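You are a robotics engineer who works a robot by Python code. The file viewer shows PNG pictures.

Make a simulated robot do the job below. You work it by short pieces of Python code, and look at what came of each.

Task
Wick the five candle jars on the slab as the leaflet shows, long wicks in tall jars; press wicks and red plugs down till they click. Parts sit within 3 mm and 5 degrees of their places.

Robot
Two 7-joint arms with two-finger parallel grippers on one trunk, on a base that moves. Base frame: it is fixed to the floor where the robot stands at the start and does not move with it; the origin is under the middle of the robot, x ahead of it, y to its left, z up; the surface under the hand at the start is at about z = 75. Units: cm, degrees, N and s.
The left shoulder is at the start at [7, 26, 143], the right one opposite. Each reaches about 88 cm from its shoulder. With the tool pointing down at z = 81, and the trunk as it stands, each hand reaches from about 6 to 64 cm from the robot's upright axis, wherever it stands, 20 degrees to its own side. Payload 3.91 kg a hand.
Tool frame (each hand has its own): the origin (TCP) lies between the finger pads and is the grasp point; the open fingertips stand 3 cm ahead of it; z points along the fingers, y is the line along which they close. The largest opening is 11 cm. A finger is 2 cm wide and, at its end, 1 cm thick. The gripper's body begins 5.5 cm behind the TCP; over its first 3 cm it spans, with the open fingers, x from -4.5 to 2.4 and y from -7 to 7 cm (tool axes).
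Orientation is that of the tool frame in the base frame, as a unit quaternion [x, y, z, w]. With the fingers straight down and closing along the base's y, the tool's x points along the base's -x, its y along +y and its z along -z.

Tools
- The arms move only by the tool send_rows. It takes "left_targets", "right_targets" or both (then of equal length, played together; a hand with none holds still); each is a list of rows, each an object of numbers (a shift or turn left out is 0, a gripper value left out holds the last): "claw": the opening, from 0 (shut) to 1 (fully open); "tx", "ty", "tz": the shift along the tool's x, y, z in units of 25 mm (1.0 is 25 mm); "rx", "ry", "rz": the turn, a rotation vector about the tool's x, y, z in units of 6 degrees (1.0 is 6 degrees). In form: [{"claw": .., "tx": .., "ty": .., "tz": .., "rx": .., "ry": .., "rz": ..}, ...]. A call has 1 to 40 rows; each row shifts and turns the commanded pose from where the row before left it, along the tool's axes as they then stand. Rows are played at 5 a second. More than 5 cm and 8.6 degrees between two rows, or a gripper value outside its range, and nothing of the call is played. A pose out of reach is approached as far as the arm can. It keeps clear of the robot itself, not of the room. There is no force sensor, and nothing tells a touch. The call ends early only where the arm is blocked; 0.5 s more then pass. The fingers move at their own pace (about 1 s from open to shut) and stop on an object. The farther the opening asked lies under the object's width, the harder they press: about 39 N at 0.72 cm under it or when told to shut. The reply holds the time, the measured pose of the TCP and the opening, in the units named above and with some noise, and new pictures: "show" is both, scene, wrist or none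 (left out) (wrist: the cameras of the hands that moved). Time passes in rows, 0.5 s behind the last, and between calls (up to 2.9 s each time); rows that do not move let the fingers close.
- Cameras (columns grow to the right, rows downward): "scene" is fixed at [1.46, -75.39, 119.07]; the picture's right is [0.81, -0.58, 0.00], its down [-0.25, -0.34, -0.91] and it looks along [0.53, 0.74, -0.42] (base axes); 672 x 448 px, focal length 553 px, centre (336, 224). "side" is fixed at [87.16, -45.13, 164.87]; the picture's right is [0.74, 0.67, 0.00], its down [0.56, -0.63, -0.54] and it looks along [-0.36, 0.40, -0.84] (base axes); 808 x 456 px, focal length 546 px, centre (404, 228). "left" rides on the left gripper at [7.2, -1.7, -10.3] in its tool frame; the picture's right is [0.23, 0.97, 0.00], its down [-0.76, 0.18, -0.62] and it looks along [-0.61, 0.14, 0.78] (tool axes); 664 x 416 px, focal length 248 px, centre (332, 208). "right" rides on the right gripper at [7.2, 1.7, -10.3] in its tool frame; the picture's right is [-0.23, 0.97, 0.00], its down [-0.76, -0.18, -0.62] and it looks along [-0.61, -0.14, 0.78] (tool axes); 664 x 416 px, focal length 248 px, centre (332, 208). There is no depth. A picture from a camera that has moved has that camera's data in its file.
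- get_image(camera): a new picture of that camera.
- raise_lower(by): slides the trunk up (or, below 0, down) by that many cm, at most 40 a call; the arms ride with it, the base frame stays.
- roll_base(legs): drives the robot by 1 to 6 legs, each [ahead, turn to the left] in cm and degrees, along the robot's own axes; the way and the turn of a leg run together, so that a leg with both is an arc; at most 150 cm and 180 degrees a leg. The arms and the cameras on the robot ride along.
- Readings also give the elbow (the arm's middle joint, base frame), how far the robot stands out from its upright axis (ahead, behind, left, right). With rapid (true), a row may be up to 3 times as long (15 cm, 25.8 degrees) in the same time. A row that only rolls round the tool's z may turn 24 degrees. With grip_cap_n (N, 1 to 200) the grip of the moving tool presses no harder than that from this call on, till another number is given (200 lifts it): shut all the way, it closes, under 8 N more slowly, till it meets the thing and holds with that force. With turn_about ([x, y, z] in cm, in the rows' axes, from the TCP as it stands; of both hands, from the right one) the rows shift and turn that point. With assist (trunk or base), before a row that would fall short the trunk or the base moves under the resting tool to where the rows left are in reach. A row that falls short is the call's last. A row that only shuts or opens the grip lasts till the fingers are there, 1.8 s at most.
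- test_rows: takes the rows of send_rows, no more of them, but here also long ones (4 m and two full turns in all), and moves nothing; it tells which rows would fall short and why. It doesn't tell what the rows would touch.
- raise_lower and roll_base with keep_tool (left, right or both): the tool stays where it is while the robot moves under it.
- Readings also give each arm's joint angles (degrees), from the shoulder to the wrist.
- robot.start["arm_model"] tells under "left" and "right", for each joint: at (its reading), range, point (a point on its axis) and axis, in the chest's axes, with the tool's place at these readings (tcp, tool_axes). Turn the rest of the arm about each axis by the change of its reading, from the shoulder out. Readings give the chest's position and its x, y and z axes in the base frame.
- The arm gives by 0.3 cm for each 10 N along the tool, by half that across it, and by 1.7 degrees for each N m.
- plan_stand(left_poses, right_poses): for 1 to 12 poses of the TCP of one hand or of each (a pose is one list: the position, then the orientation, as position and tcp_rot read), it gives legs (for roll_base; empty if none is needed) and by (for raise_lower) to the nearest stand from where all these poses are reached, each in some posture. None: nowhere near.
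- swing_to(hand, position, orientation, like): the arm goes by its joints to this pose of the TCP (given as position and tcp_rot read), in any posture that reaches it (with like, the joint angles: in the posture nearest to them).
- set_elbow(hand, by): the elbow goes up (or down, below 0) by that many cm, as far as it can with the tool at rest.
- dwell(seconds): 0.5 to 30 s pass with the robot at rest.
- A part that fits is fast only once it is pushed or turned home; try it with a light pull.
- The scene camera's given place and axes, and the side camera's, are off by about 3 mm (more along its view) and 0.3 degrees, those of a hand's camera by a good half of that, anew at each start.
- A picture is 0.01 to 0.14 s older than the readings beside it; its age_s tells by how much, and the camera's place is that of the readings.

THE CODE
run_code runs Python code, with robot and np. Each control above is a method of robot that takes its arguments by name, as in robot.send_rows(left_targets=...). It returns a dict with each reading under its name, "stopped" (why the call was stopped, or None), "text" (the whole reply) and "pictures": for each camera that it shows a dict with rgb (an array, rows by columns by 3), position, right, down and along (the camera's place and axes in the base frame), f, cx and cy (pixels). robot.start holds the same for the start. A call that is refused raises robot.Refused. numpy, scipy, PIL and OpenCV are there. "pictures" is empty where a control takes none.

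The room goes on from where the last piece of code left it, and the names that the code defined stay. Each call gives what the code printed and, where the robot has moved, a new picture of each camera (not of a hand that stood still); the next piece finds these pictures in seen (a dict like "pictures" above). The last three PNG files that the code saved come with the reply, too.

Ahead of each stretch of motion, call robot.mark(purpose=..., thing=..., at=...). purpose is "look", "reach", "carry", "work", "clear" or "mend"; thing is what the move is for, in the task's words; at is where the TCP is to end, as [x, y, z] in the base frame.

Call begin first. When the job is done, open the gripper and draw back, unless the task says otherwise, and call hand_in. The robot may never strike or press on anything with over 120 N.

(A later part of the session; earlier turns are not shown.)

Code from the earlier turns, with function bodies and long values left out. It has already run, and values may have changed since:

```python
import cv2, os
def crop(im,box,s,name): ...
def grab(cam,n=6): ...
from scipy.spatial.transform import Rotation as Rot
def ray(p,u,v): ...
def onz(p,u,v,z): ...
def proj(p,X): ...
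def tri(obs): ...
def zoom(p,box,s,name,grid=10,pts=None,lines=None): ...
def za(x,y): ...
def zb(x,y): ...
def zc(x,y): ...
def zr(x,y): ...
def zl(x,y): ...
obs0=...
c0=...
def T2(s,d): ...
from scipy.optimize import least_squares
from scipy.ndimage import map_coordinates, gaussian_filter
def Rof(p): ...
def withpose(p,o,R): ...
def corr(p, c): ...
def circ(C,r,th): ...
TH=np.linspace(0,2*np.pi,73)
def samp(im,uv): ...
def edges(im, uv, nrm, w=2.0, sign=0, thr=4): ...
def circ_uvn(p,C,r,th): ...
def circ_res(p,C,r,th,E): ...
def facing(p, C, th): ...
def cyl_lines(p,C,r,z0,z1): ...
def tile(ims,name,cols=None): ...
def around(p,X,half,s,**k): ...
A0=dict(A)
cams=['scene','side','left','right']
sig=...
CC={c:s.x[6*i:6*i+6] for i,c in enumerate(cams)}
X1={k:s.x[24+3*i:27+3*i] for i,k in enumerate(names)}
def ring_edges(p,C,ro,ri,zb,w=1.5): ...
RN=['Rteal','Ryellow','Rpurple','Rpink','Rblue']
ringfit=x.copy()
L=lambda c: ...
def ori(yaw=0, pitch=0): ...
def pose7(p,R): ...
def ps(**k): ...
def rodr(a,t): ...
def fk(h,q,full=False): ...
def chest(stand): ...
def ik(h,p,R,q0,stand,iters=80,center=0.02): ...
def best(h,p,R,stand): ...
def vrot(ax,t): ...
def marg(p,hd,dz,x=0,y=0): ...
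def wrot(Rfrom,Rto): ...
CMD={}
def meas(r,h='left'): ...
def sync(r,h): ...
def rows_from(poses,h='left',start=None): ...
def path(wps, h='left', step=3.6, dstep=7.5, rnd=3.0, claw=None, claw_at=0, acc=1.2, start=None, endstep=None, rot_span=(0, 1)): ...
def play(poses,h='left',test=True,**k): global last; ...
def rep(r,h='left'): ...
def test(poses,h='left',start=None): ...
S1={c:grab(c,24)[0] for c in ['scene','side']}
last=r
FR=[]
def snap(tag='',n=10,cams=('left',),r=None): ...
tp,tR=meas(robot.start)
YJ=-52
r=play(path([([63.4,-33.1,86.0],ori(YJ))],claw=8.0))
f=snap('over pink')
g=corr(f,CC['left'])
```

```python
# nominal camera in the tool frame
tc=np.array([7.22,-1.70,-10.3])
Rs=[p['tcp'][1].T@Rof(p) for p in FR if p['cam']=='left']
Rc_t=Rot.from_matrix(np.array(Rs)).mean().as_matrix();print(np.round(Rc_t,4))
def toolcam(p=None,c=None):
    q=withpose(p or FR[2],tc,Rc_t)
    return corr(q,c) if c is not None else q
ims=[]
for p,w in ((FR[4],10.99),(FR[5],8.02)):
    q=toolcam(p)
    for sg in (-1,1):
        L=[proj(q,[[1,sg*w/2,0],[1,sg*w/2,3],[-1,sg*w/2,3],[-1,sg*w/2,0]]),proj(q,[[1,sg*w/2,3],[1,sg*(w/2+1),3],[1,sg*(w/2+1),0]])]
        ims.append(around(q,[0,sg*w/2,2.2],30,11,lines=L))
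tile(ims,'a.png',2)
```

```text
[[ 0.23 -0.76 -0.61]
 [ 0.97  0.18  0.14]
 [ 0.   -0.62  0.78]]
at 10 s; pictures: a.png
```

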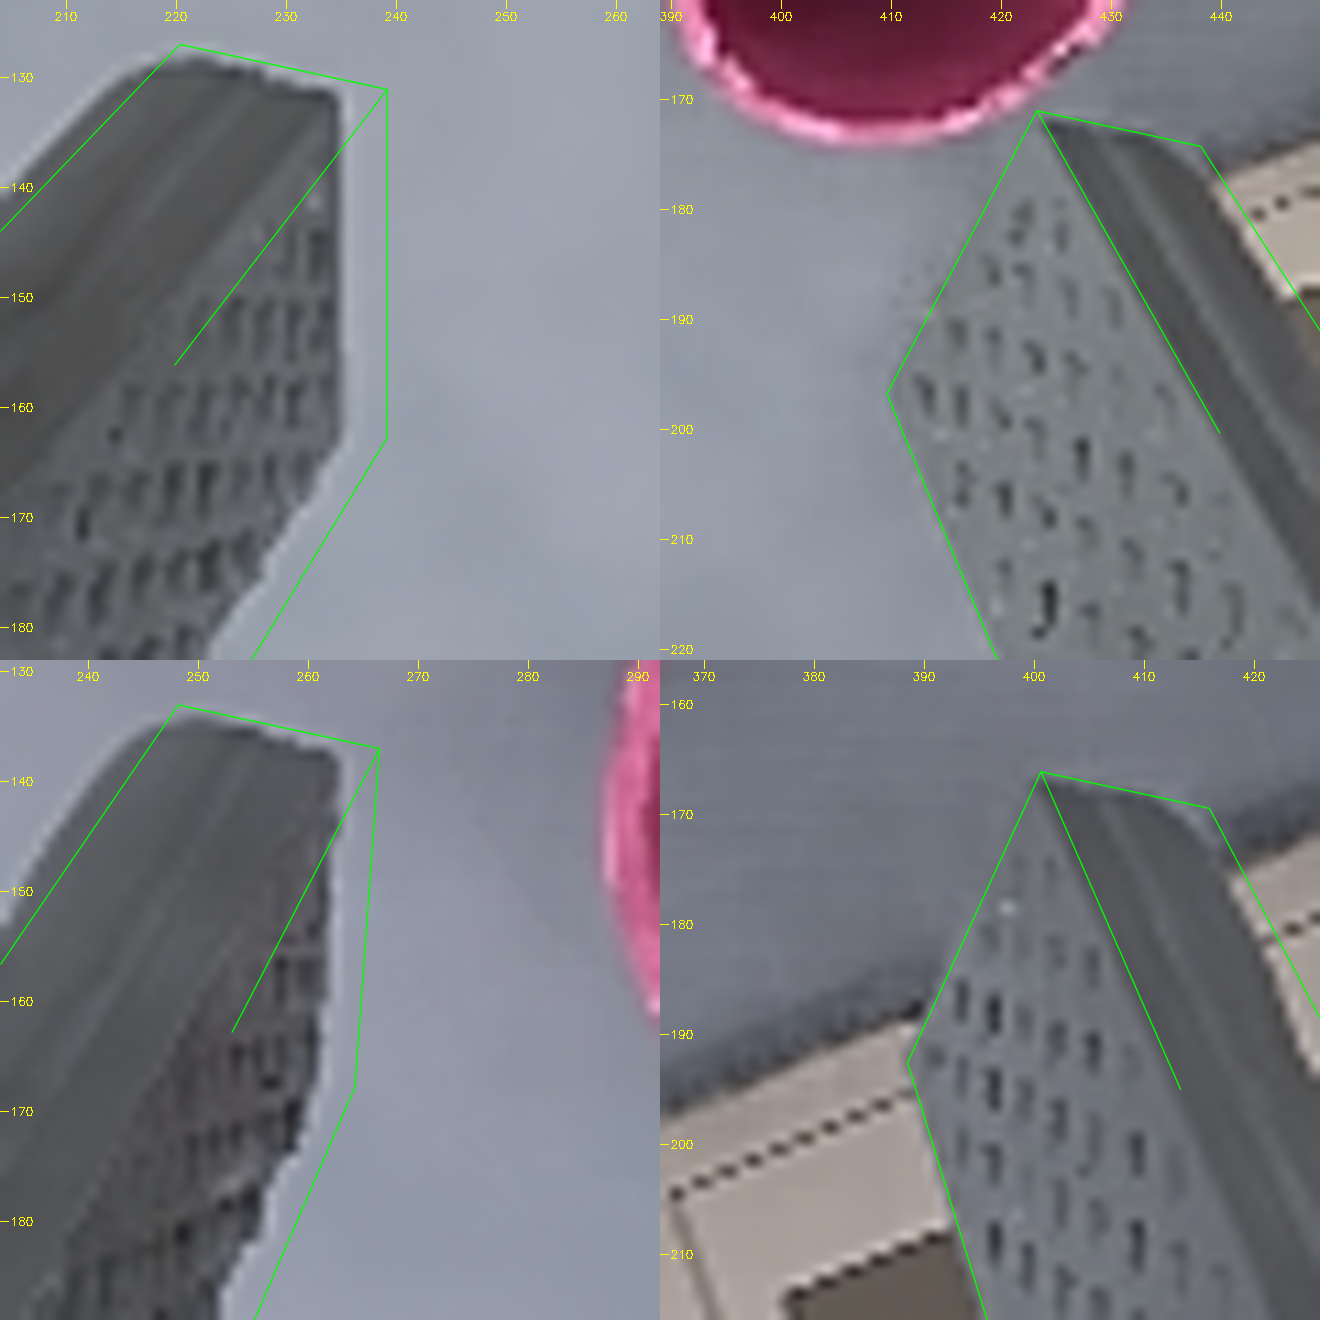

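```python
lib5=r'''
import scipy.sparse as sps, scipy.sparse.linalg as spl
PV={};PP={};BL={}
def par(n,v,mean=None,sig=None):
    PV[n]=np.atleast_1d(np.array(v,float)).copy()
    if sig is not None: PP[n]=(np.atleast_1d(np.array(v if mean is None else mean,float)).copy(),np.atleast_1d(np.array(sig,float)))
def rvm(w):
    t=np.sqrt(w@w)
    K=np.array([[0,-w[2],w[1]],[w[2],0,-w[0]],[-w[1],w[0],0]])
    if t<1e-9: return np.eye(3)+K
    return np.eye(3)+np.sin(t)/t*K+(1-np.cos(t))/t/t*K@K
def prep(p):
    if 'R' in p: return
    p['R']=Rof(p);p['o']=np.asarray(p['position'],float)
    if p['cam']=='left':
        # tool pose: mean of the reading and of the picture's camera pose
        tp,tR=p['tcp'];R2=p['R']@Rc_t.T
        Rm=Rot.from_matrix(np.array([tR,R2])).mean().as_matrix()
        p['tR']=Rm;p['tp']=(tp+p['o']-Rm@tc)/2
    if p['cam'] in('left','right'): par('f%d'%p['id'],np.zeros(6),sig=[.05]*3+[.09]*3)
def camdeps(p):
    prep(p)
    return ['c_'+p['cam']]+(['f%d'%p['id']] if p['cam'] in('left','right') else [])+(['base0'] if p['tag']=='start' and p['cam'] in('left','right') else [])
def toolpose(p,V=None):
    V=V or PV;prep(p);n=V['f%d'%p['id']]
    return p['tp']+n[:3],rvm(np.radians(n[3:]))@p['tR']
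def cam(p,V=None):
    V=V or PV;prep(p);c=V['c_'+p['cam']]
    if p['cam']=='left':
        tp,tR=toolpose(p,V);o=tp+tR@tc;R=tR@Rc_t
    elif p['cam']=='right':
        n=V['f%d'%p['id']];o=p['o']+n[:3];R=rvm(np.radians(n[3:]))@p['R']
    else: o,R=p['o'],p['R']
    o=o+R@c[:3];R=R@rvm(np.radians(c[3:6]))
    if p['tag']=='start' and p['cam'] in('left','right'):
        b=V['base0'];Z=rvm(np.array([0,0,np.radians(b[2])]));o=Z@o+[b[0],b[1],0];R=Z@R
    return withpose(p,o,R)
def tcam(p,V=None):
    V=V or PV;c=V['c_left']
    return withpose(p,tc+Rc_t@c[:3],Rc_t@rvm(np.radians(c[3:6])))
def add_pt(p,name,uv,s=.35):
    uv=np.array(uv,float)
    BL[(p['id'],name)]=(camdeps(p)+[name],lambda V:(proj(cam(p,V),V[name])-uv)/s)
def solve(iters=4,verbose=True,only=None):
    names=[n for n in PV if only is None or n in only];off={};k=0
    for n in names: off[n]=k;k+=len(PV[n])
    for it in range(iters):
        H=np.zeros((k,k));g=np.zeros(k);cost=0
        for n in names:
            sl=slice(off[n],off[n]+len(PV[n]))
            if n in PP:
                m,s=PP[n];H[sl,sl]+=np.diag(np.ones(len(PV[n]))/s**2);g[sl]+=(PV[n]-m)/s**2
            H[sl,sl]+=np.eye(len(PV[n]))*1e-3
        for key,(deps,fn) in BL.items():
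            dd=[d for d in deps if d in off]
            if not dd: continue
            r=fn(PV);J=[];idx=[]
            for d in dd:
                for j in range(len(PV[d])):
                    PV[d][j]+=1e-4;J.append((fn(PV)-r)/1e-4);PV[d][j]-=1e-4;idx.append(off[d]+j)
            J=np.array(J).T;w=1/(1+(r/(2.5 if it>0 else 8))**2)
            if key[0]=='con': w=np.ones(len(r))
            H[np.ix_(idx,idx)]+=J.T@(J*w[:,None]);g[idx]+=J.T@(r*w);cost+=(w*r*r).sum()
        dx=-np.linalg.solve(H,g)
        for n in names: PV[n]+=dx[off[n]:off[n]+len(PV[n])]
    C=np.sqrt(np.diag(np.linalg.inv(H)));global SD
    SD={n:C[off[n]:off[n]+len(PV[n])] for n in names}
    if verbose: print('cost',round(cost,1),'step',np.abs(dx).max().round(3))
def worst(n=8,fid=None):
    L=sorted([(float(np.sqrt(np.mean(fn(PV)**2))),k) for k,(d,fn) in BL.items() if fid is None or k[0]==fid],key=lambda a:-a[0])[:n]
    print([(round(a,1),k) for a,k in L])
def show(*ns):
    for n in ns: print(n,np.round(PV[n],3).tolist(),'+-',np.round(SD.get(n,0),2))
# ---- occlusion by the own hand (left camera)
def handmask(p,grow=3):
    m=np.zeros(p['rgb'].shape[:2],np.uint8)
    if p['cam']=='right':
        for P in ([(235,170),(258,195),(230,270),(150,270),(195,205)],[(420,130),(440,126),(530,205),(450,225)],[(150,262),(530,200),(565,230),(664,380),(664,416),(60,416)]): cv2.fillPoly(m,[np.array(P,np.int32)],1)
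    if p['cam']=='left':
        q=tcam(p);w=p.get('w',11)/2
        cv2.fillPoly(m,[np.array([(128,212),(525,272),(565,335),(620,416),(0,416),(0,350),(70,275)],np.int32)],1)
        for sg in(-1,1):
            for (y0,y1,z0,z1) in((w,w+1.15,-5.5,3.05),(w,w+1.65,-5.5,.5),(w-.2,w+2.6,-7,-4.3)):
                P=proj(q,[[x,sg*y,z] for x in(-1.05,1.05) for y in(y0,y1) for z in(z0,z1)])
                cv2.fillConvexPoly(m,cv2.convexHull(P.astype(np.int32)),1)
    return cv2.dilate(m,np.ones((2*grow+1,)*2,np.uint8))
def free(m,uv):
    uv=np.atleast_2d(uv);u=np.floor(uv[:,0]).astype(int);v=np.floor(uv[:,1]).astype(int)
    ok=(u>2)&(v>2)&(u<m.shape[1]-3)&(v<m.shape[0]-3)
    ok[ok]=m[v[ok],u[ok]]==0
    return ok
def cylmask(q,m,C,r,z0,z1):
    X=np.concatenate([circ([C[0],C[1],z],r,TH) for z in(z0,z1)])
    if ((X-q['position'])@q['along']).min()<1: return m
    P=proj(q,X);cv2.fillConvexPoly(m,cv2.convexHull(np.clip(P-.5,-3000,3000).round().astype(np.int32)),1);return m
# ---- rings
def add_ring(p,k,mask=None,w=1.5,s=.5):
    q=cam(p);ro,ri,zt,zb=PV['ringgeo'];C=np.array([*PV[k],zt])
    if (C-q['position'])@q['along']<5: return 0
    m=handmask(p) if mask is None else mask
    O=[]
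    for kind,th,E in ring_edges(q,C,ro,ri,zb,w):
        ok=free(m,E)
        if ok.any(): O.append((kind,th[ok],E[ok]))
    if not O: BL.pop((p['id'],k),None);return 0
    def fn(V):
        q=cam(p,V);ro,ri,zt,zb=V['ringgeo']
        return np.concatenate([circ_res(q,[*V[k],zt if kind[1]=='t' else zb],ro if kind[0]=='o' else ri,th,E) for kind,th,E in O])/s
    BL[(p['id'],k)]=(camdeps(p)+[k,'ringgeo'],fn);p.setdefault('E',{})[k]=np.concatenate([o[2] for o in O])
    return sum(len(o[1]) for o in O)
# ---- jars: name -> rim centre
def jar_edges(q,C,h,m,w=2.0,geo=None):
    ro,ri=PV['jargeo'] if geo is None else geo
    im=q['f32'];O=[];th=np.linspace(0,2*np.pi,48,endpoint=False)
    f=facing(q,C,th);D=np.linalg.norm(np.asarray(q['position'])[:2]-C[:2])
    for kind,r,mm in(('o',ro,f<ro-.15*D),('i',ri,f>ri+.1*D)):
        if not mm.any(): continue
        uv,n=circ_uvn(q,C,r,th[mm]);E,ok,g=edges(im,uv,n,w,thr=8);ok&=free(m,E)
        if ok.any(): O.append((kind,th[mm][ok],E[ok]))
    for j,Lg in enumerate(cyl_lines(q,C,ro,C[2]-.5,C[2]-h+1.5)):
        a,b=proj(q,Lg);t=np.linspace(0,1,8)[:,None];uv=a+(b-a)*t;d=(b-a)/np.linalg.norm(b-a);n=np.tile([d[1],-d[0]],(8,1))
        E,ok,g=edges(im,uv,n,w,thr=8);ok&=free(m,E)
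        if ok.any(): O.append(('s',j,E[ok]))
    return O
def jar_res(q,C,O,geo):
    R=[]
    for kind,th,E in O:
        if kind=='s':
            a,b=proj(q,cyl_lines(q,C,geo[0],C[2],C[2]-4)[th]);d=(b-a)/np.linalg.norm(b-a);R.append((E-a)@[d[1],-d[0]])
        else: R.append(circ_res(q,C,geo[0] if kind=='o' else geo[1],th,E))
    return np.concatenate(R)
def add_jar(p,k,h,mask=None,w=2.0,s=.7):
    q=cam(p);m=handmask(p) if mask is None else mask
    if (PV[k]-q['position'])@q['along']<4: return 0
    O=jar_edges(q,PV[k],h,m,w)
    if not O: BL.pop((p['id'],k),None);return 0
    BL[(p['id'],k)]=(camdeps(p)+[k,'jargeo'],lambda V:jar_res(cam(p,V),V[k],O,V['jargeo'])/s)
    p.setdefault('E',{})[k]=np.concatenate([o[2] for o in O]);return sum(len(o[2]) for o in O)
def darkspot(p,uv,rad,search=0,ch=0):
    im=p['f32'][...,ch];uv=np.array(uv,float)
    if search:
        gi=gaussian_filter(im,max(rad*.6,.7))-gaussian_filter(im,max(rad*1.5,2))
        yy,xx=np.mgrid[:im.shape[0],:im.shape[1]];gi=np.where(np.hypot(xx+.5-uv[0],yy+.5-uv[1])<search,gi,1e9)
        j=np.unravel_index(gi.argmin(),gi.shape);uv=np.array([j[1]+.5,j[0]+.5])
    for it in range(5):
        s=np.arange(-rad*1.6,rad*1.6+.01,.2);X,Y=np.meshgrid(s,s);d=np.hypot(X,Y)
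        V=samp(im,np.stack([uv[0]+X,uv[1]+Y],-1));bg=np.median(V[(d>rad*1.2)&(d<rad*1.6)]);lo=np.percentile(V[d<rad],10)
        W=np.clip((bg-V)/(bg-lo+1e-6)-.3,0,.4)*(d<rad*1.5)
        if W.sum()==0: return uv,0
        uv=uv+[(W*X).sum()/W.sum(),(W*Y).sum()/W.sum()]
    return uv,bg-lo
def add_tip(p,w,obs):
    def fn(V):
        q=tcam(p,V);a,e,z=V['fing']
        return np.concatenate([proj(q,[sx*a,sy*(w+e)/2,z])-uv for sx,sy,uv in obs])/.5
    BL[(p['id'],'tips')]=(['c_left','fing'],fn)
def same_z(tag,names,s=.02):
    def fn(V):
        z=np.array([V[k][2] for k in names]);return (z-z.mean())/s
    BL[('con',tag)]=(list(names),fn)
'''
exec(lib5)
for c in cams: par('c_'+c,CC[c],np.zeros(6),sig[c])
par('base0',[0,0,0],sig=[.1,.1,.1]);par('fing',[1,0,3],sig=[.05,.2,.06])
par('ringgeo',ringfit[:4]);par('jargeo',[2.8,2.5],sig=[.1,.1])
for i,k in enumerate(RN): par(k,ringfit[4+2*i:6+2*i])
F0={p['cam']:p for p in FR[:4]}
for k,o in obs0.items():
    par(k,X1[k])
    for c,uv in o.items():
        if k[0] in 'BP' and (c!='scene') and not(k=='P4' and c=='left'):
            rad={'B':.37,'P':.2}[k[0]]*F0[c]['f']/((X1[k]-F0[c]['position'])@F0[c]['along'])
            uv2,con=darkspot(F0[c],uv,max(rad,1.3)); 
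            if np.linalg.norm(uv2-uv)<.8: uv=uv2
        add_pt(F0[c],k,uv,.6 if k[0]=='W' else .35)
for t,g in enumerate((['C1','C2','C3'],['B1','B2','B3','B4','B5'],['P1','P2'],['P3','P4','P5'],['H1','H2','H3','H4','H5'],['W1t','W2t','W5t'],['W3t','W4t'])): same_z(t,g)
JH={'Jpurple':7.5,'Jteal':7.5,'Jpink':5,'Jyellow':5,'Jblue':5}
for k in JH: par(k,X1[k])
for c in ['scene','side']:
    S1[c].update(cam=c,tag='s1',id=len(FR));FR.append(S1[c])
    for k in RN: add_ring(S1[c],k)
for k in ['Rpink','Rblue']: add_ring(F0['right'],k)
add_pt(FR[4],'C2',(240+159/3.5,324/3.5),.5)
for k,uv in (('P1',(240+860/3.5,248/3.5)),('P2',(240+1178/3.5,246/3.5))):
    u,cn=darkspot(FR[4],uv,2);print(k,u,uv);add_pt(FR[4],k,u)
add_tip(FR[4],10.99,[(1,-1,(235.0,131.5)),(-1,-1,(235.2,162.8)),(1,1,(423.5,171.6)),(-1,1,(409.6,196.8))])
add_tip(FR[5],8.02,[(1,-1,(262.9,137.6)),(1,1,(400.8,166.8)),(-1,1,(388.6,192.5))])
add_pt(FR[5],'Jpink',(327.2,143.7),1.5)
for k in JH:
    for c,uv in c0[k].items(): add_pt(F0[c],k,uv,1.0)
solve()
for rep_ in range(2):
    for k in JH:
        for c in ['scene','side']: add_jar(S1[c],k,JH[k])
    for p,ks in((F0['left'],['Jteal','Jyellow','Jblue']),(F0['right'],['Jteal','Jpink','Jyellow']),(FR[4],['Jpink','Jpurple']),(FR[5],['Jpink'])):
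        for k in ks: add_jar(p,k,JH[k])
    add_ring(FR[4],'Rpink')
    for k in JH:
        for c in ['scene','side']: BL.pop((F0[c]['id'],k),None)
    solve()
worst()
show('c_scene','c_side','c_left','c_right','base0','fing','ringgeo','jargeo','f2','f4','f5',*JH,*RN,'P1','P2','C2')
g=cam(FR[5])
zoom(g,(270,70,390,200),8,'a.png',grid=20,pts=FR[5]['E']['Jpink'],lines=[proj(g,circ(PV['Jpink'],r,TH)) for r in PV['jargeo']])
```

```text
P1 [485.58  71.11] (485.7142857142857, 70.85714285714286)
P2 [576.59  70.47] (576.5714285714286, 70.28571428571429)
cost 135.8 step 0.002
cost 812.4 step 0.003
cost 929.6 step 0.002
[(2.1, (1, 'C2')), (1.6, (0, 'C2')), (1.5, (2, 'Jteal')), (1.5, (6, 'Jblue')), (1.2, (5, 'Jpink')), (1.2, (2, 'Jblue')), (1.1, (7, 'Jpink')), (1.1, (3, 'C2'))]
c_scene [-0.095, 0.139, 0.212, 0.139, -0.156, 0.523] +- [0.11 0.13 0.16 0.05 0.08 0.06]
c_side [-0.074, -0.468, 0.291, -0.249, 0.117, -0.287] +- [0.13 0.15 0.15 0.08 0.07 0.07]
c_left [0.028, -0.052, 0.196, -0.037, 0.22, 0.189] +- [0.03 0.04 0.11 0.09 0.09 0.07]
c_right [0.132, -0.089, -0.255, 0.042, 0.062, 0.066] +- [0.09 0.09 0.12 0.11 0.09 0.09]
base0 [-0.087, -0.055, -0.09] +- [0.07 0.08 0.07]
fing [0.971, 0.094, 2.99] +- [0.01 0.08 0.06]
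ringgeo [3.399, 2.803, 78.059, 76.948] +- [0.01 0.01 0.13 0.13]
jargeo [2.68, 2.356] +- [0.01 0.01]
f2 [-0.011, -0.031, 0.019, 0.032, 0.084, 0.002] +- [0.05 0.05 0.04 0.08 0.08 0.07]
f4 [-0.045, 0.048, 0.057, 0.009, -0.036, 0.022] +- [0.04 0.04 0.04 0.08 0.08 0.07]
f5 [0.084, -0.048, -0.078, -0.039, -0.047, 0.001] +- [0.04 0.04 0.04 0.09 0.09 0.09]
Jpurple [59.798, -14.635, 82.244] +- [0.07 0.06 0.13]
Jteal [61.578, -6.545, 82.727] +- [0.08 0.06 0.13]
Jpink [63.283, -33.093, 79.662] +- [0.07 0.06 0.13]
Jyellow [79.921, 16.377, 79.827] +- [0.12 0.11 0.14]
Jblue [67.858, 31.726, 80.441] +- [0.12 0.14 0.15]
Rteal [35.076, -34.694] +- [0.06 0.06]
Ryellow [35.898, -25.248] +- [0.07 0.06]
Rpurple [36.705, -15.84] +- [0.07 0.06]
Rpink [43.616, -30.687] +- [0.06 0.05]
Rblue [44.434, -21.244] +- [0.06 0.05]
P1 [60.864, -21.666, 76.799] +- [0.08 0.06 0.14]
P2 [67.324, -13.409, 76.798] +- [0.09 0.07 0.14]
C2 [48.152, -41.296, 76.826] +- [0.06 0.07 0.14]
at 10 s; pictures: a.png
```

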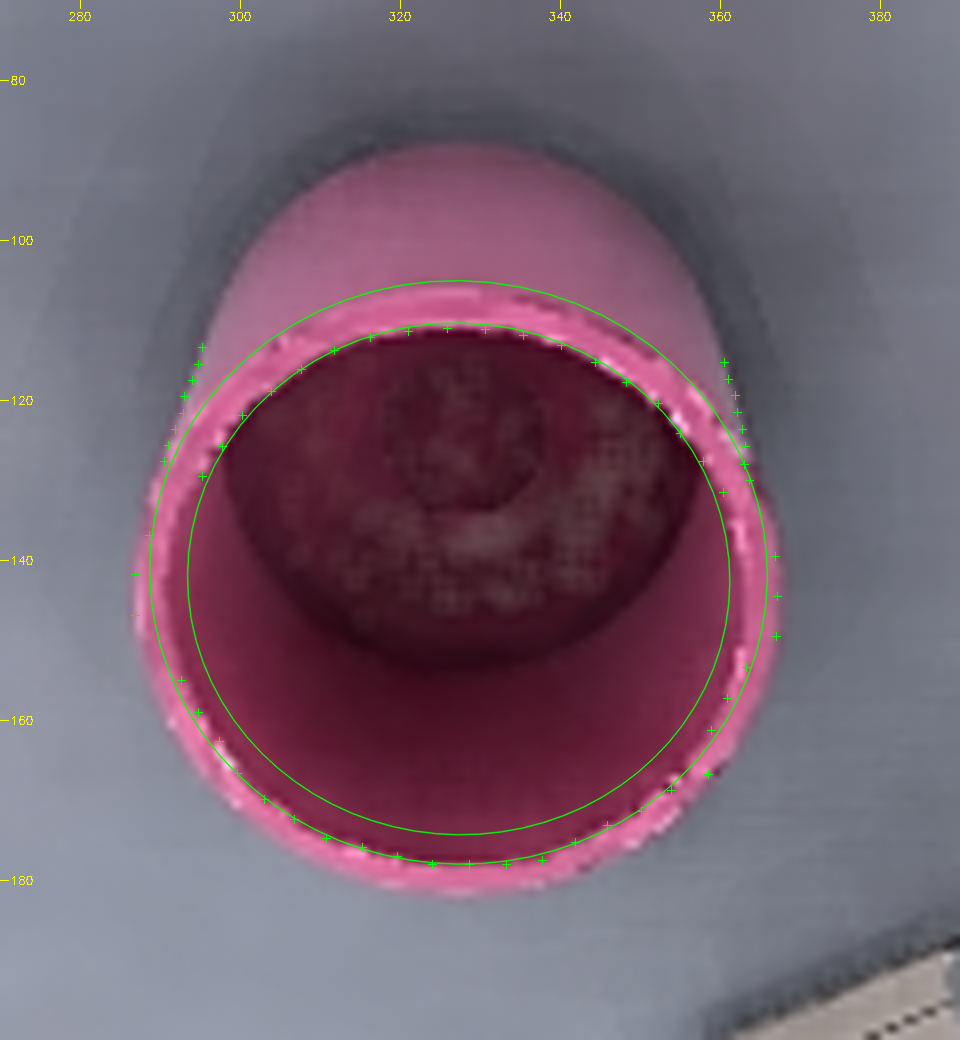

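```python
lib6=r'''
JC={'pink':[1,-1,0],'purple':[.4,-1,.6],'teal':[-1,.8,.2],'yellow':[.3,.7,-1],'blue':[-.5,-.5,1]}
def jar_edges(q,C,h,m,w=2.0,geo=None,col='pink'):
    ro,ri=(PV['jargeo'] if geo is None else geo)[:2]
    ch=q['f32']@np.array(JC[col],float);lum=np.minimum(q['f32'].max(2),np.float32(235));O=[];th=np.linspace(0,2*np.pi,48,endpoint=False)
    f=facing(q,C,th);D=np.linalg.norm(np.asarray(q['position'])[:2]-C[:2])
    for kind,r,mm,im,sg in(('o',ro,f<ro-.15*D,ch,-1),('i',ri,np.ones(48,bool) if q['cam']=='left' else f>ri+.1*D,lum,1)):
        if not mm.any(): continue
        uv,n=circ_uvn(q,C,r,th[mm]);E,ok,g=edges(im,uv,n,w,sg,thr=6);ok&=free(m,E)
        if ok.any(): O.append((kind,th[mm][ok],E[ok]))
    cu=proj(q,C-[0,0,2])
    for j,Lg in enumerate(cyl_lines(q,C,ro,C[2]-.5,C[2]-h+1.5)):
        a,b=proj(q,Lg);t=np.linspace(0,1,8)[:,None];uv=a+(b-a)*t;d=(b-a)/np.linalg.norm(b-a);n=np.array([d[1],-d[0]]);n*=np.sign((a-cu)@n)
        E,ok,g=edges(ch,uv,np.tile(n,(8,1)),w,-1,thr=6);ok&=free(m,E)
        if ok.any(): O.append(('s',j,E[ok]))
    return O
def colof(k): return [c for c in JC if c in k][0]
def jar_res(q,C,O,geo):
    R=[];px=q['f']/((C-q['position'])@q['along'])
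    for kind,th,E in O:
        if kind=='s':
            a,b=proj(q,cyl_lines(q,C,geo[0]+geo[2]/px,C[2],C[2]-4)[th]);d=(b-a)/np.linalg.norm(b-a);R.append((E-a)@[d[1],-d[0]]*.6)
        elif kind=='o': R.append(circ_res(q,C,geo[0],th,E)-geo[3])
        else: R.append(circ_res(q,C,geo[1],th,E)-geo[4])
    return np.concatenate(R)
def add_jar(p,k,h,mask=None,w=2.0,s=.8):
    q=cam(p);m=handmask(p) if mask is None else mask
    if (PV[k]-q['position'])@q['along']<4: return 0
    O=jar_edges(q,PV[k],h,m,w,col=colof(k))
    if not O: BL.pop((p['id'],k),None);return 0
    BL[(p['id'],k)]=(camdeps(p)+[k,'jargeo'],lambda V:jar_res(cam(p,V),V[k],O,V['jargeo'])/s)
    p.setdefault('E',{})[k]=np.concatenate([o[2] for o in O]);return sum(len(o[2]) for o in O)
'''
exec(lib6)
par('jargeo',[2.8,2.5,0,0,0],sig=[.1,.1,.4,.3,.3])
PV['Jpink'][:]=[63.33,-33.15,79.9]
for rep_ in range(3):
    for k in JH:
        for c in ['scene','side']:
            q=cam(S1[c]);m=np.zeros(q['rgb'].shape[:2],np.uint8)
            if k=='Jteal' and c=='scene': cylmask(q,m,PV['Jpurple'],3.1,75,82.5)
            add_jar(S1[c],k,JH[k],m,w=1.5)
    for p,ks in((F0['left'],['Jteal','Jyellow','Jblue']),(F0['right'],['Jteal','Jpink','Jyellow']),(FR[4],['Jpink','Jpurple']),(FR[5],['Jpink'])):
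        for k in ks: add_jar(p,k,JH[k],w=3 if rep_==0 else 2)
    for k in JH:
        for c in ['left','right']:
            pass
    solve()
worst()
show('c_scene','c_side','c_left','c_right','base0','fing','ringgeo','jargeo','f2','f4','f5',*JH,*RN,'P1','P2','C2')
g=cam(FR[5])
zoom(g,(270,70,390,200),8,'a.png',grid=20,pts=FR[5]['E']['Jpink'],lines=[proj(g,circ(PV['Jpink'],r,TH)) for r in PV['jargeo'][:2]]+[proj(g,circ(PV['Jpink']-[0,0,4.5],r,TH)) for r in (.7,2.8)])
```

```text
cost 256.4 step 0.001
cost 258.0 step 0.001
cost 253.9 step 0.001
[(2.0, (1, 'C2')), (0.9, (3, 'C2')), (0.8, (0, 'C2')), (0.8, (6, 'Rpurple')), (0.7, (0, 'P3')), (0.7, (1, 'C1')), (0.7, (0, 'P1')), (0.7, (1, 'C3'))]
c_scene [-0.17, 0.106, -0.063, 0.122, -0.135, 0.399] +- [0.12 0.13 0.16 0.05 0.08 0.06]
c_side [0.078, 0.027, 0.146, 0.02, 0.033, -0.196] +- [0.13 0.15 0.15 0.08 0.08 0.07]
c_left [0.074, -0.01, 0.168, 0.101, 0.068, 0.154] +- [0.03 0.04 0.11 0.1  0.09 0.07]
c_right [-0.038, -0.016, -0.205, 0.183, 0.064, 0.153] +- [0.09 0.09 0.12 0.11 0.09 0.09]
base0 [-0.078, -0.007, -0.011] +- [0.07 0.08 0.07]
fing [0.972, 0.114, 2.991] +- [0.01 0.08 0.06]
ringgeo [3.404, 2.814, 78.053, 76.931] +- [0.01 0.01 0.13 0.13]
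jargeo [2.782, 2.518, -0.468, 0.032, -0.291] +- [0.02 0.02 0.13 0.11 0.11]
f2 [-0.012, 0.001, -0.021, -0.025, 0.066, 0.022] +- [0.05 0.05 0.04 0.08 0.08 0.07]
f4 [0.011, 0.017, 0.015, 0.02, -0.04, -0.018] +- [0.04 0.04 0.04 0.08 0.08 0.07]
f5 [0.013, -0.02, 0.006, -0.009, -0.0, 0.0] +- [0.04 0.04 0.04 0.09 0.09 0.09]
Jpurple [59.752, -14.621, 82.394] +- [0.07 0.06 0.13]
Jteal [61.632, -6.53, 82.858] +- [0.08 0.07 0.13]
Jpink [63.289, -33.152, 79.893] +- [0.07 0.06 0.13]
Jyellow [80.013, 16.481, 79.875] +- [0.12 0.11 0.14]
Jblue [67.94, 31.897, 80.355] +- [0.12 0.14 0.15]
Rteal [35.039, -34.737] +- [0.06 0.06]
Ryellow [35.853, -25.272] +- [0.07 0.06]
Rpurple [36.654, -15.847] +- [0.07 0.06]
Rpink [43.606, -30.704] +- [0.06 0.05]
Rblue [44.421, -21.261] +- [0.06 0.05]
P1 [60.87, -21.702, 76.776] +- [0.08 0.06 0.14]
P2 [67.337, -13.462, 76.771] +- [0.09 0.07 0.14]
C2 [48.143, -41.326, 76.815] +- [0.06 0.07 0.14]
at 10 s; pictures: a.png
```

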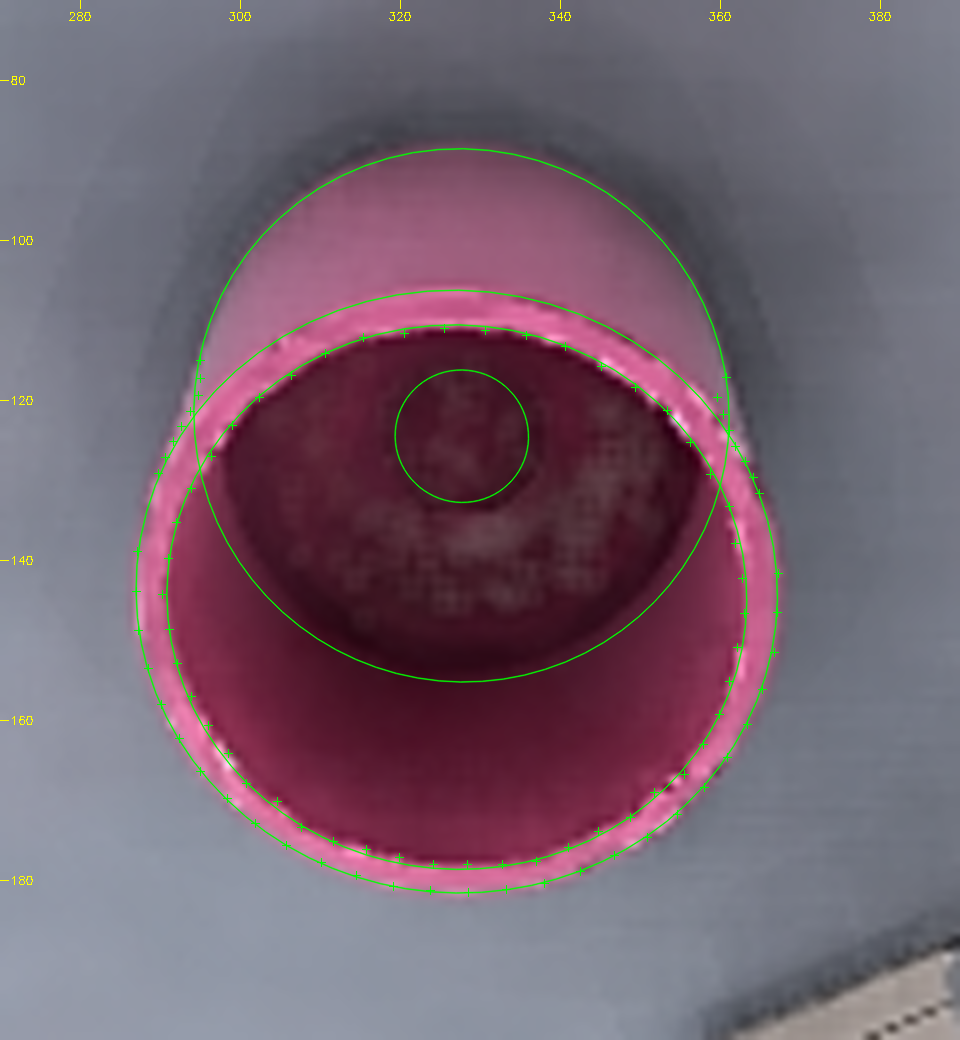

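```python
lib7=r'''
OFF=np.zeros(3);ROFF=np.zeros(3)
def offs(p):
    tp,tR=toolpose(p);return tp-p['cmd'][0],np.degrees(Rot.from_matrix(tR@p['cmd'][1].T).as_rotvec())
def G(p): return np.asarray(p,float)-OFF
def hold(claw=None): return [(CMD['left'][0],CMD['left'][1],claw)]
'''
exec(lib7)
print(offs(FR[4]),offs(FR[5]))
OFF=offs(FR[5])[0]
J=PV['Jpink']
robot.mark(purpose='reach',thing='pink jar',at=[J[0],J[1],80.2])
r=play(path([G([J[0],J[1],80.2])],step=2.5)+[(G([J[0],J[1],80.2]),ori(YJ),0)],grip_cap_n=18)
print(r['text'])
f=snap('grip pink')
```

```text
(array([-0.  ,  0.03,  0.04]), array([ 0.07, -0.03, -0.01])) (array([-0.06,  0.21, -0.11]), array([ 0.19, -0.02, -0.19]))
Traceback (most recent call last):
  File "code22", line 14, in <module>
    r=play(path([G([J[0],J[1],80.2])],step=2.5)+[(G([J[0],J[1],80.2]),ori(YJ),0)],grip_cap_n=18)
RuntimeError: left hand would fall short: row 3, 4 (row 3: the arm is stretched; short by 0.5 cm and 0.0 degrees; the last pose is in reach with the trunk moved by -15.0 cm; with assist the robot looks for a place from which the rows are in reach)
at 10 s; pictures: scene, side
```

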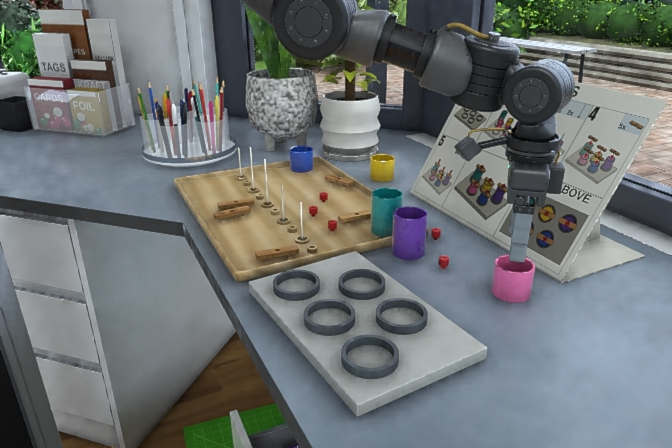

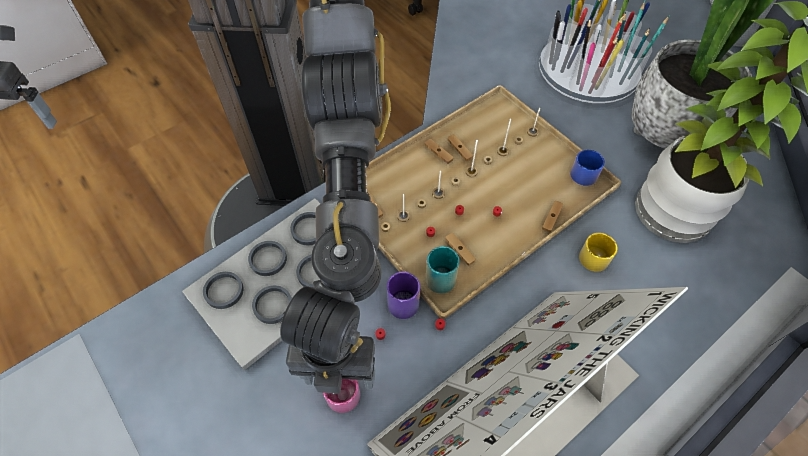

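```python
r=robot.raise_lower(by=-2.0);last=r
print(r['text'])
CMD['left']=(CMD['left'][0]+[0,0,-2.0],CMD['left'][1]);rep(r)
r=play(path([G([J[0],J[1],80.3])],step=2.5)+[(G([J[0],J[1],80.3]),ori(YJ),0)],grip_cap_n=18)
f=snap('grip pink');prep(f);print(offs(f))
```

```text
time_s: 11.3
left_position: [63.37, -32.93, 83.91]
left_tcp_rot: [0.44, 0.898, 0.001, 0.0]
left_gripper_width: 8.02
left_joint angles: [45.2, 6.6, 0.8, 34.5, -25.1, -79.2, 18.9]
left_elbow: [45.85, -9.27, 110.93]
right_position: [-14.85, -39.92, 89.38]
right_tcp_rot: [0.436, 0.9, -0.001, 0.002]
right_gripper_width: 11.02
right_joint angles: [60.7, 62.2, -113.9, 137.3, -62.1, -45.4, 156.6]
right_elbow: [-30.77, -54.99, 124.23]
trunk travel left (down, up): [-86.1, 7.9]
robot x, y, heading: [0.08, -0.12, -51.7]
stands out: [70.0, 28.4, 36.7, 66.9]
chest position: [-1.38, -0.91, 135.26]
chest axes: [[0.6215, -0.7834, 0.0005], [0.7834, 0.6215, 0.0122], [-0.0098, -0.0072, 0.9999]]
t 11.3 pos [ 63.37 -32.93  83.91] off [-0.03  0.17 -0.09] rot off [ 0.1  -0.05 -0.21] w 8.02 q [45.2, 6.6, 0.8, 34.5, -25.1, -79.2, 18.9] chest [-1.38, -0.91, 135.26]
t 14.7 pos [ 63.22 -33.27  80.15] off [-0.13  0.09 -0.26] rot off [-0.36 -0.21  0.05] w 5.53 q [52.2, 5.0, -2.0, 12.7, -12.3, -64.1, 8.0] chest [-1.38, -0.93, 135.27]
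frame 8 cam in tool [  7.27  -1.74 -10.3 ] [-0.03 -0.03  0.02]
(array([-0.16,  0.1 , -0.26]), array([-0.36, -0.2 ,  0.01]))
at 15 s; pictures: scene, right, left, side
```

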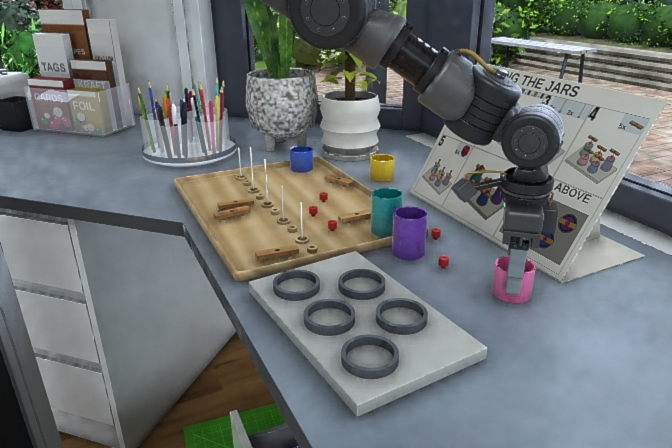

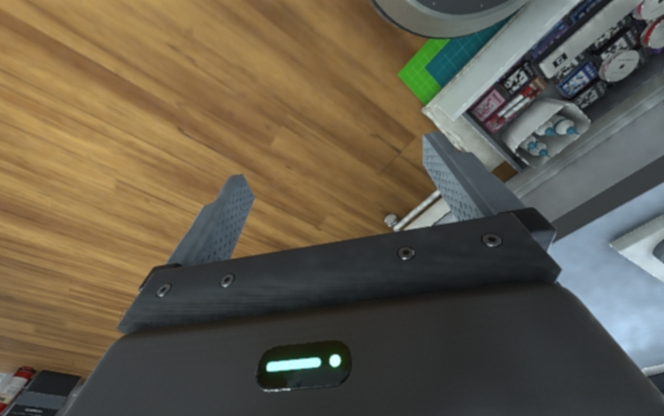

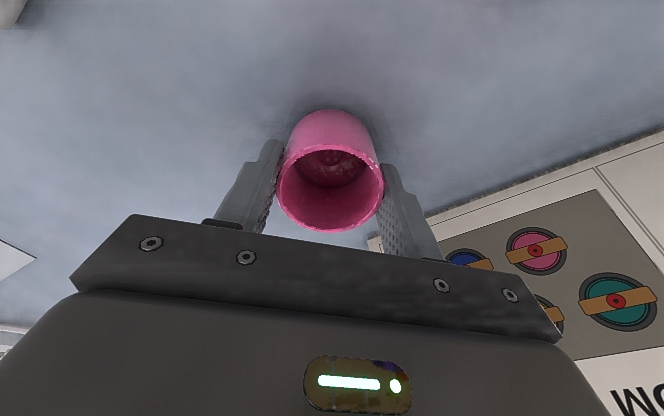

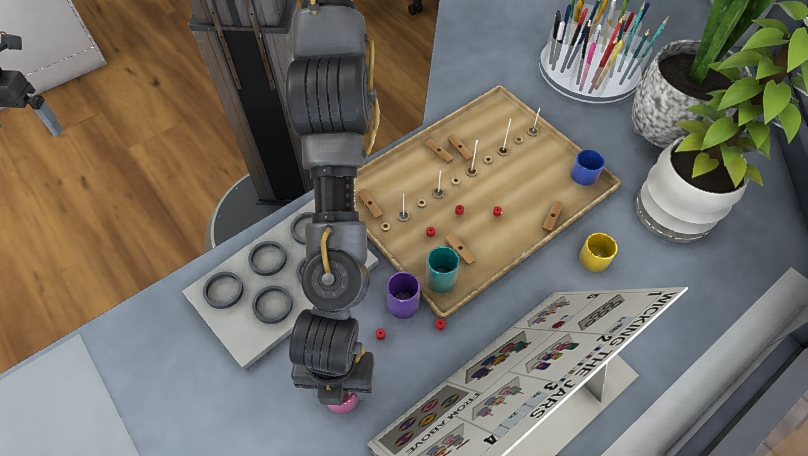

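```python
lib8=r'''
def fit_jar(p,C0,h,col,mask=None,fixz=None,w=(4,2,2)):
    q=cam(p);C=np.array(C0,float);m=handmask(p,1) if mask is None else mask
    for ww in w:
        O=jar_edges(q,C,h,m,ww,col=col)
        s=least_squares(lambda x:np.concatenate([jar_res(q,x,O,PV['jargeo']),[(x[2]-C0[2])/(fixz or 1)*.3]]),C,loss='cauchy',f_scale=.5);C=s.x
    p.setdefault('E',{})['held']=np.concatenate([o[2] for o in O])
    return C,np.median(np.abs(s.fun)),len(s.fun)
def intool(p,X):
    tp,tR=toolpose(p);return tR.T@(np.asarray(X)-tp)
def fromtool(p,x):
    tp,tR=toolpose(p);return tp+tR@np.asarray(x)
'''
exec(lib8)
C,e,n=fit_jar(f,PV['Jpink'],5,'pink');print(C,e,n,intool(f,C))
Rk=PV['Rpink']
robot.mark(purpose='carry',thing='pink jar',at=[Rk[0],Rk[1],82.2])
p0=CMD['left'][0]
r=play(path([p0+[0,0,5.5],G([Rk[0],Rk[1],85.8]),G([Rk[0],Rk[1],84.3])],step=3.2,rnd=2))
fs=snap('pink over ring',cams=('left','scene','side'));f=fs['left'];prep(f);print(offs(f))
C,e,n=fit_jar(f,fromtool(f,[0,0,.3]),5,'pink');print(C,e,n,intool(f,C))
```

```text
[ 63.25 -33.36  79.82] 0.1740122517267488 67 [-0.11 -0.01  0.33]
t 17.8 pos [ 43.32 -30.56  84.2 ] off [-0.35  0.35 -0.21] rot off [0.15 0.05 0.05] w 5.53 q [18.5, -8.2, 2.8, 81.1, -40.1, -102.4, 38.9] chest [-1.3, -1.12, 135.11]
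frame 9 cam in tool [  7.11  -1.71 -10.37] [0.03 0.06 0.07]
(array([-0.32,  0.31, -0.18]), array([0.21, 0.05, 0.02]))
[ 43.44 -30.71  83.86] 0.18972025623023386 67 [-0.14  0.    0.37]
at 18 s; pictures: scene, left, side
```

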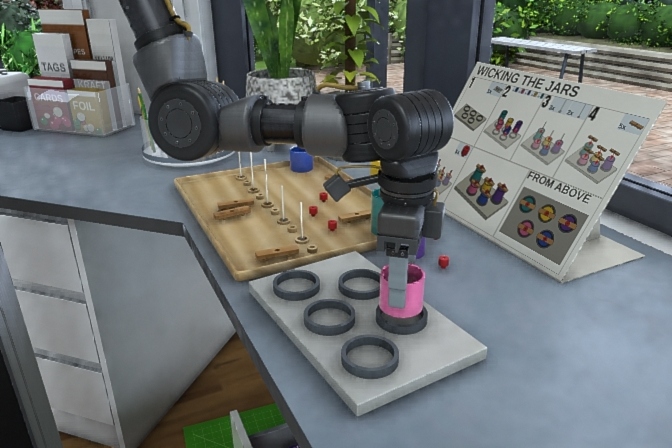

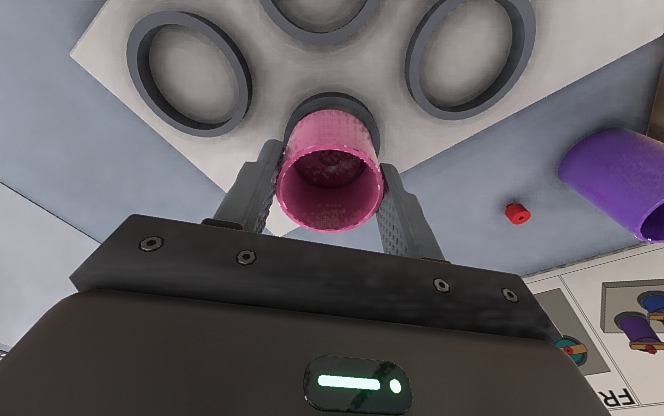

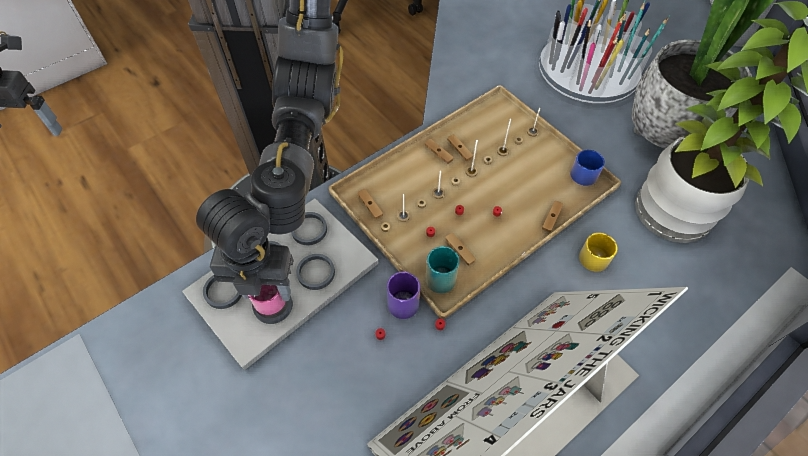

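```python
def heldmask(p,C,h):
    return cylmask(cam(p),handmask(p),C,3.0,C[2]-h,C[2])
m=heldmask(f,C,5)
for it in range(2):
    print([add_ring(f,k,m,w=3 if it==0 else 2,s=.6) for k in RN])
    if it==0:
        u,cn=darkspot(f,proj(cam(f),PV['P1']),2,search=4);print(u,cn,proj(cam(f),PV['P1']));add_pt(f,'P1',u)
    solve()
worst()
show('c_left','ringgeo','f9',*RN)
C,e,n=fit_jar(f,fromtool(f,[0,0,.3]),5,'pink');print(C,e,n,intool(f,C),offs(f))
tp,tR=toolpose(f);print('jar base',C+tR[:,2]*5)
g=cam(f)
zoom(g,(110,0,550,240),3.3,'a.png',grid=20,pts=np.concatenate([f['E'][k] for k in f['E']]),lines=[proj(g,circ([*PV[k],PV['ringgeo'][2]],r,TH)) for k in RN if k!='Rpurple' for r in PV['ringgeo'][:2]])
ims=[]
for c in ('scene','side'):
    g=cam(fs[c]);ims.append(around(g,C-[0,0,3],38,9,lines=[proj(g,circ(C-[0,0,z],2.8,TH)) for z in (0,)]))
tile(ims,'b.png')
```

```text
[71, 20, 0, 13, 54]
[521.12 218.24] 100.00236 [520.65 219.39]
cost 286.5 step 0.001
[72, 17, 0, 14, 54]
cost 277.8 step 0.001
[(2.1, (1, 'C2')), (1.1, (0, 'P1')), (1.0, (3, 'C2')), (0.9, (0, 'P2')), (0.8, (0, 'C2')), (0.8, (6, 'Rpurple')), (0.7, (3, 'Rblue')), (0.7, (0, 'P3'))]
c_left [0.08, -0.023, 0.188, 0.064, 0.046, 0.153] +- [0.02 0.04 0.11 0.09 0.08 0.06]
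ringgeo [3.394, 2.838, 78.043, 76.894] +- [0.01 0.01 0.12 0.12]
f9 [0.025, -0.037, -0.009, -0.063, -0.028, 0.001] +- [0.04 0.03 0.04 0.07 0.08 0.06]
Rteal [35.026, -34.717] +- [0.05 0.05]
Ryellow [35.85, -25.262] +- [0.06 0.05]
Rpurple [36.651, -15.823] +- [0.06 0.05]
Rpink [43.602, -30.695] +- [0.05 0.05]
Rblue [44.419, -21.241] +- [0.06 0.05]
[ 43.47 -30.75  83.84] 0.19729008205047716 67 [-0.15  0.    0.39] (array([-0.29,  0.27, -0.19]), array([0.14, 0.02, 0.02]))
jar base [ 43.47 -30.74  78.84]
at 18 s; pictures: a.png, b.png
```

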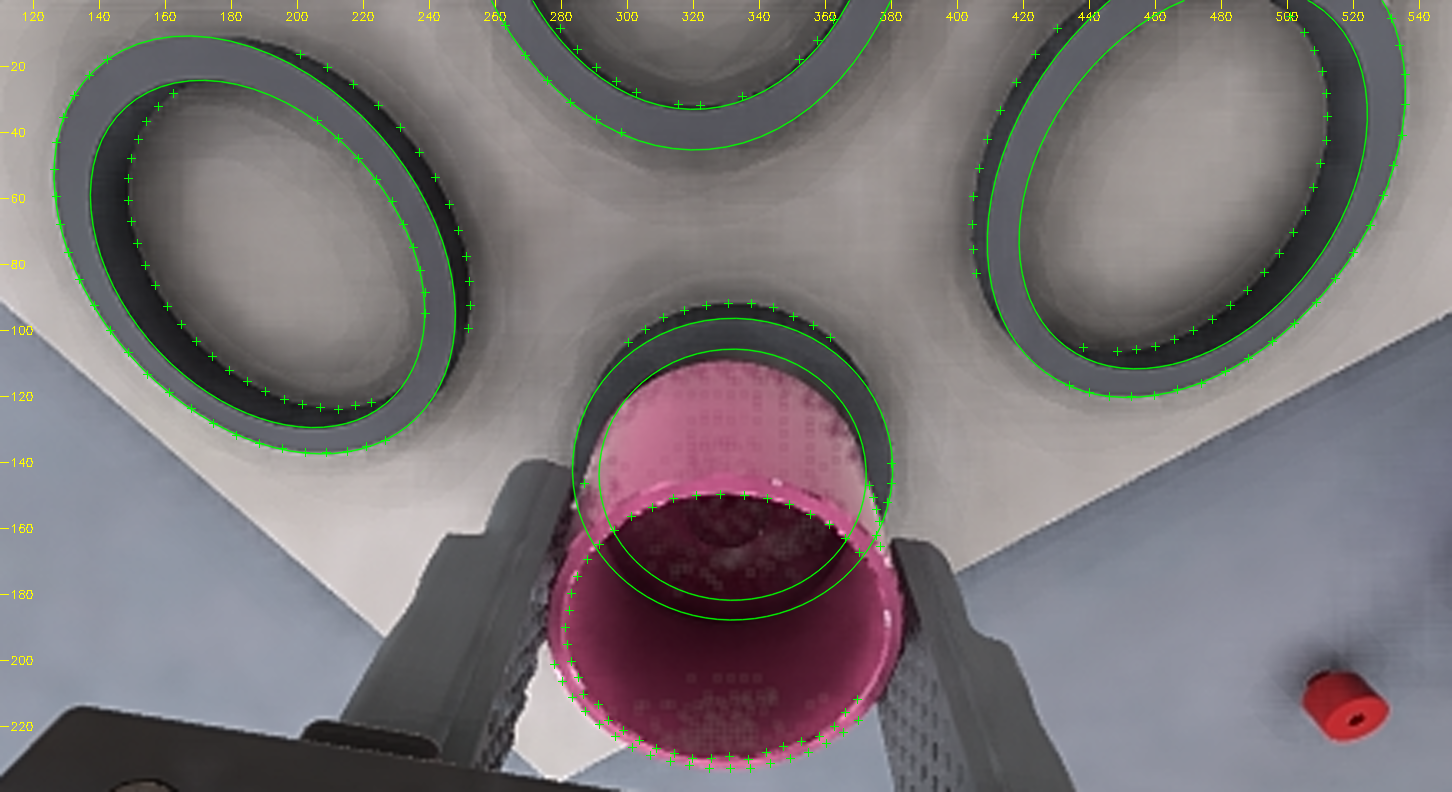

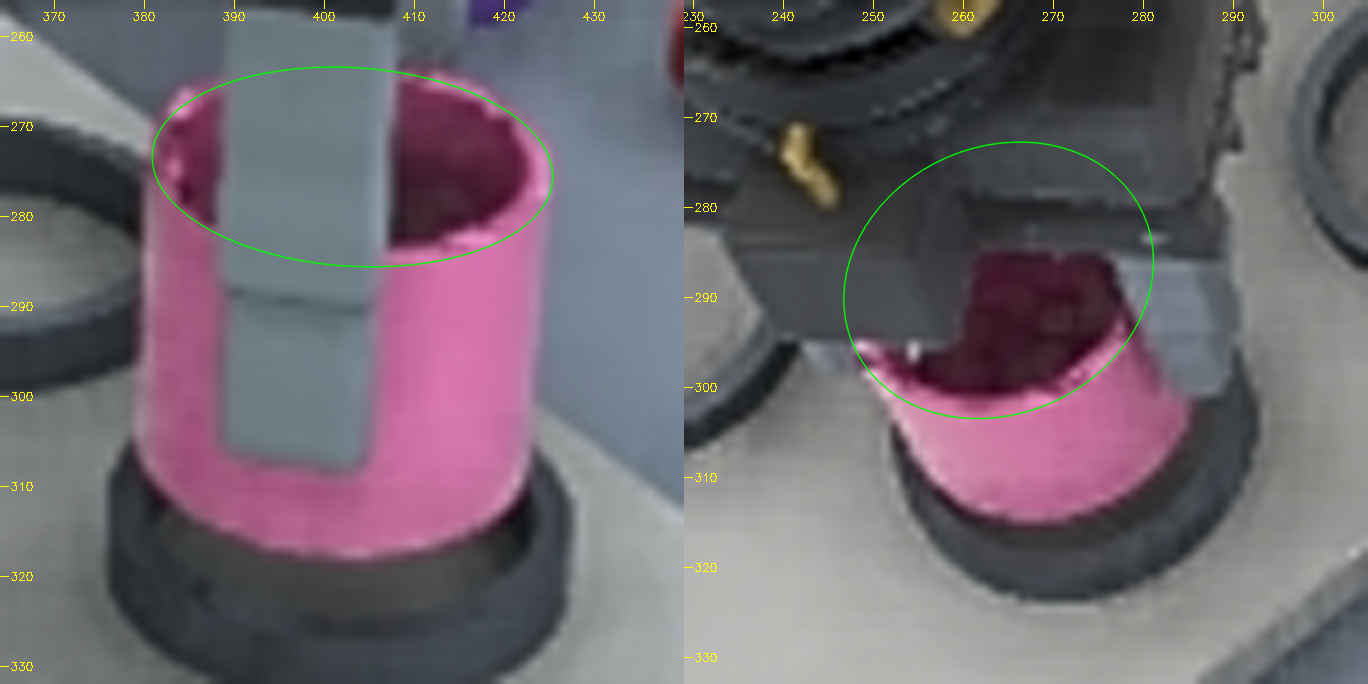

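```python
d=np.array([*(PV['Rpink']-C[:2]),0]);p0=CMD['left'][0];Rr=CMD['left'][1]
r=play([(p0+d+[0,0,-z],Rr,None) for z in (.3,.7,1.2,1.7,2.05)])
fs=snap('pink in ring',cams=('left','scene'));f=fs['left'];prep(f);print(offs(f))
C,e,n=fit_jar(f,fromtool(f,[0,0,.3]),5,'pink');print(C,e,n,intool(f,C))
zoom(fs['scene'],(350,260,450,350),9,'a.png')
```

```text
t 19.2 pos [ 43.62 -30.74  82.26] off [-0.18  0.11 -0.1 ] rot off [0.15 0.05 0.05] w 5.53 q [18.8, -5.9, 0.2, 77.1, -39.3, -97.8, 40.4] chest [-1.32, -1.11, 135.11]
frame 12 cam in tool [  7.3   -1.69 -10.25] [-0.1  -0.08 -0.03]
(array([-0.2 ,  0.14, -0.12]), array([0.1 , 0.06, 0.01]))
[ 43.69 -30.82  81.86] 0.1969708817589207 67 [-0.14  0.01  0.38]
at 19 s; pictures: scene, left, side, a.png
```

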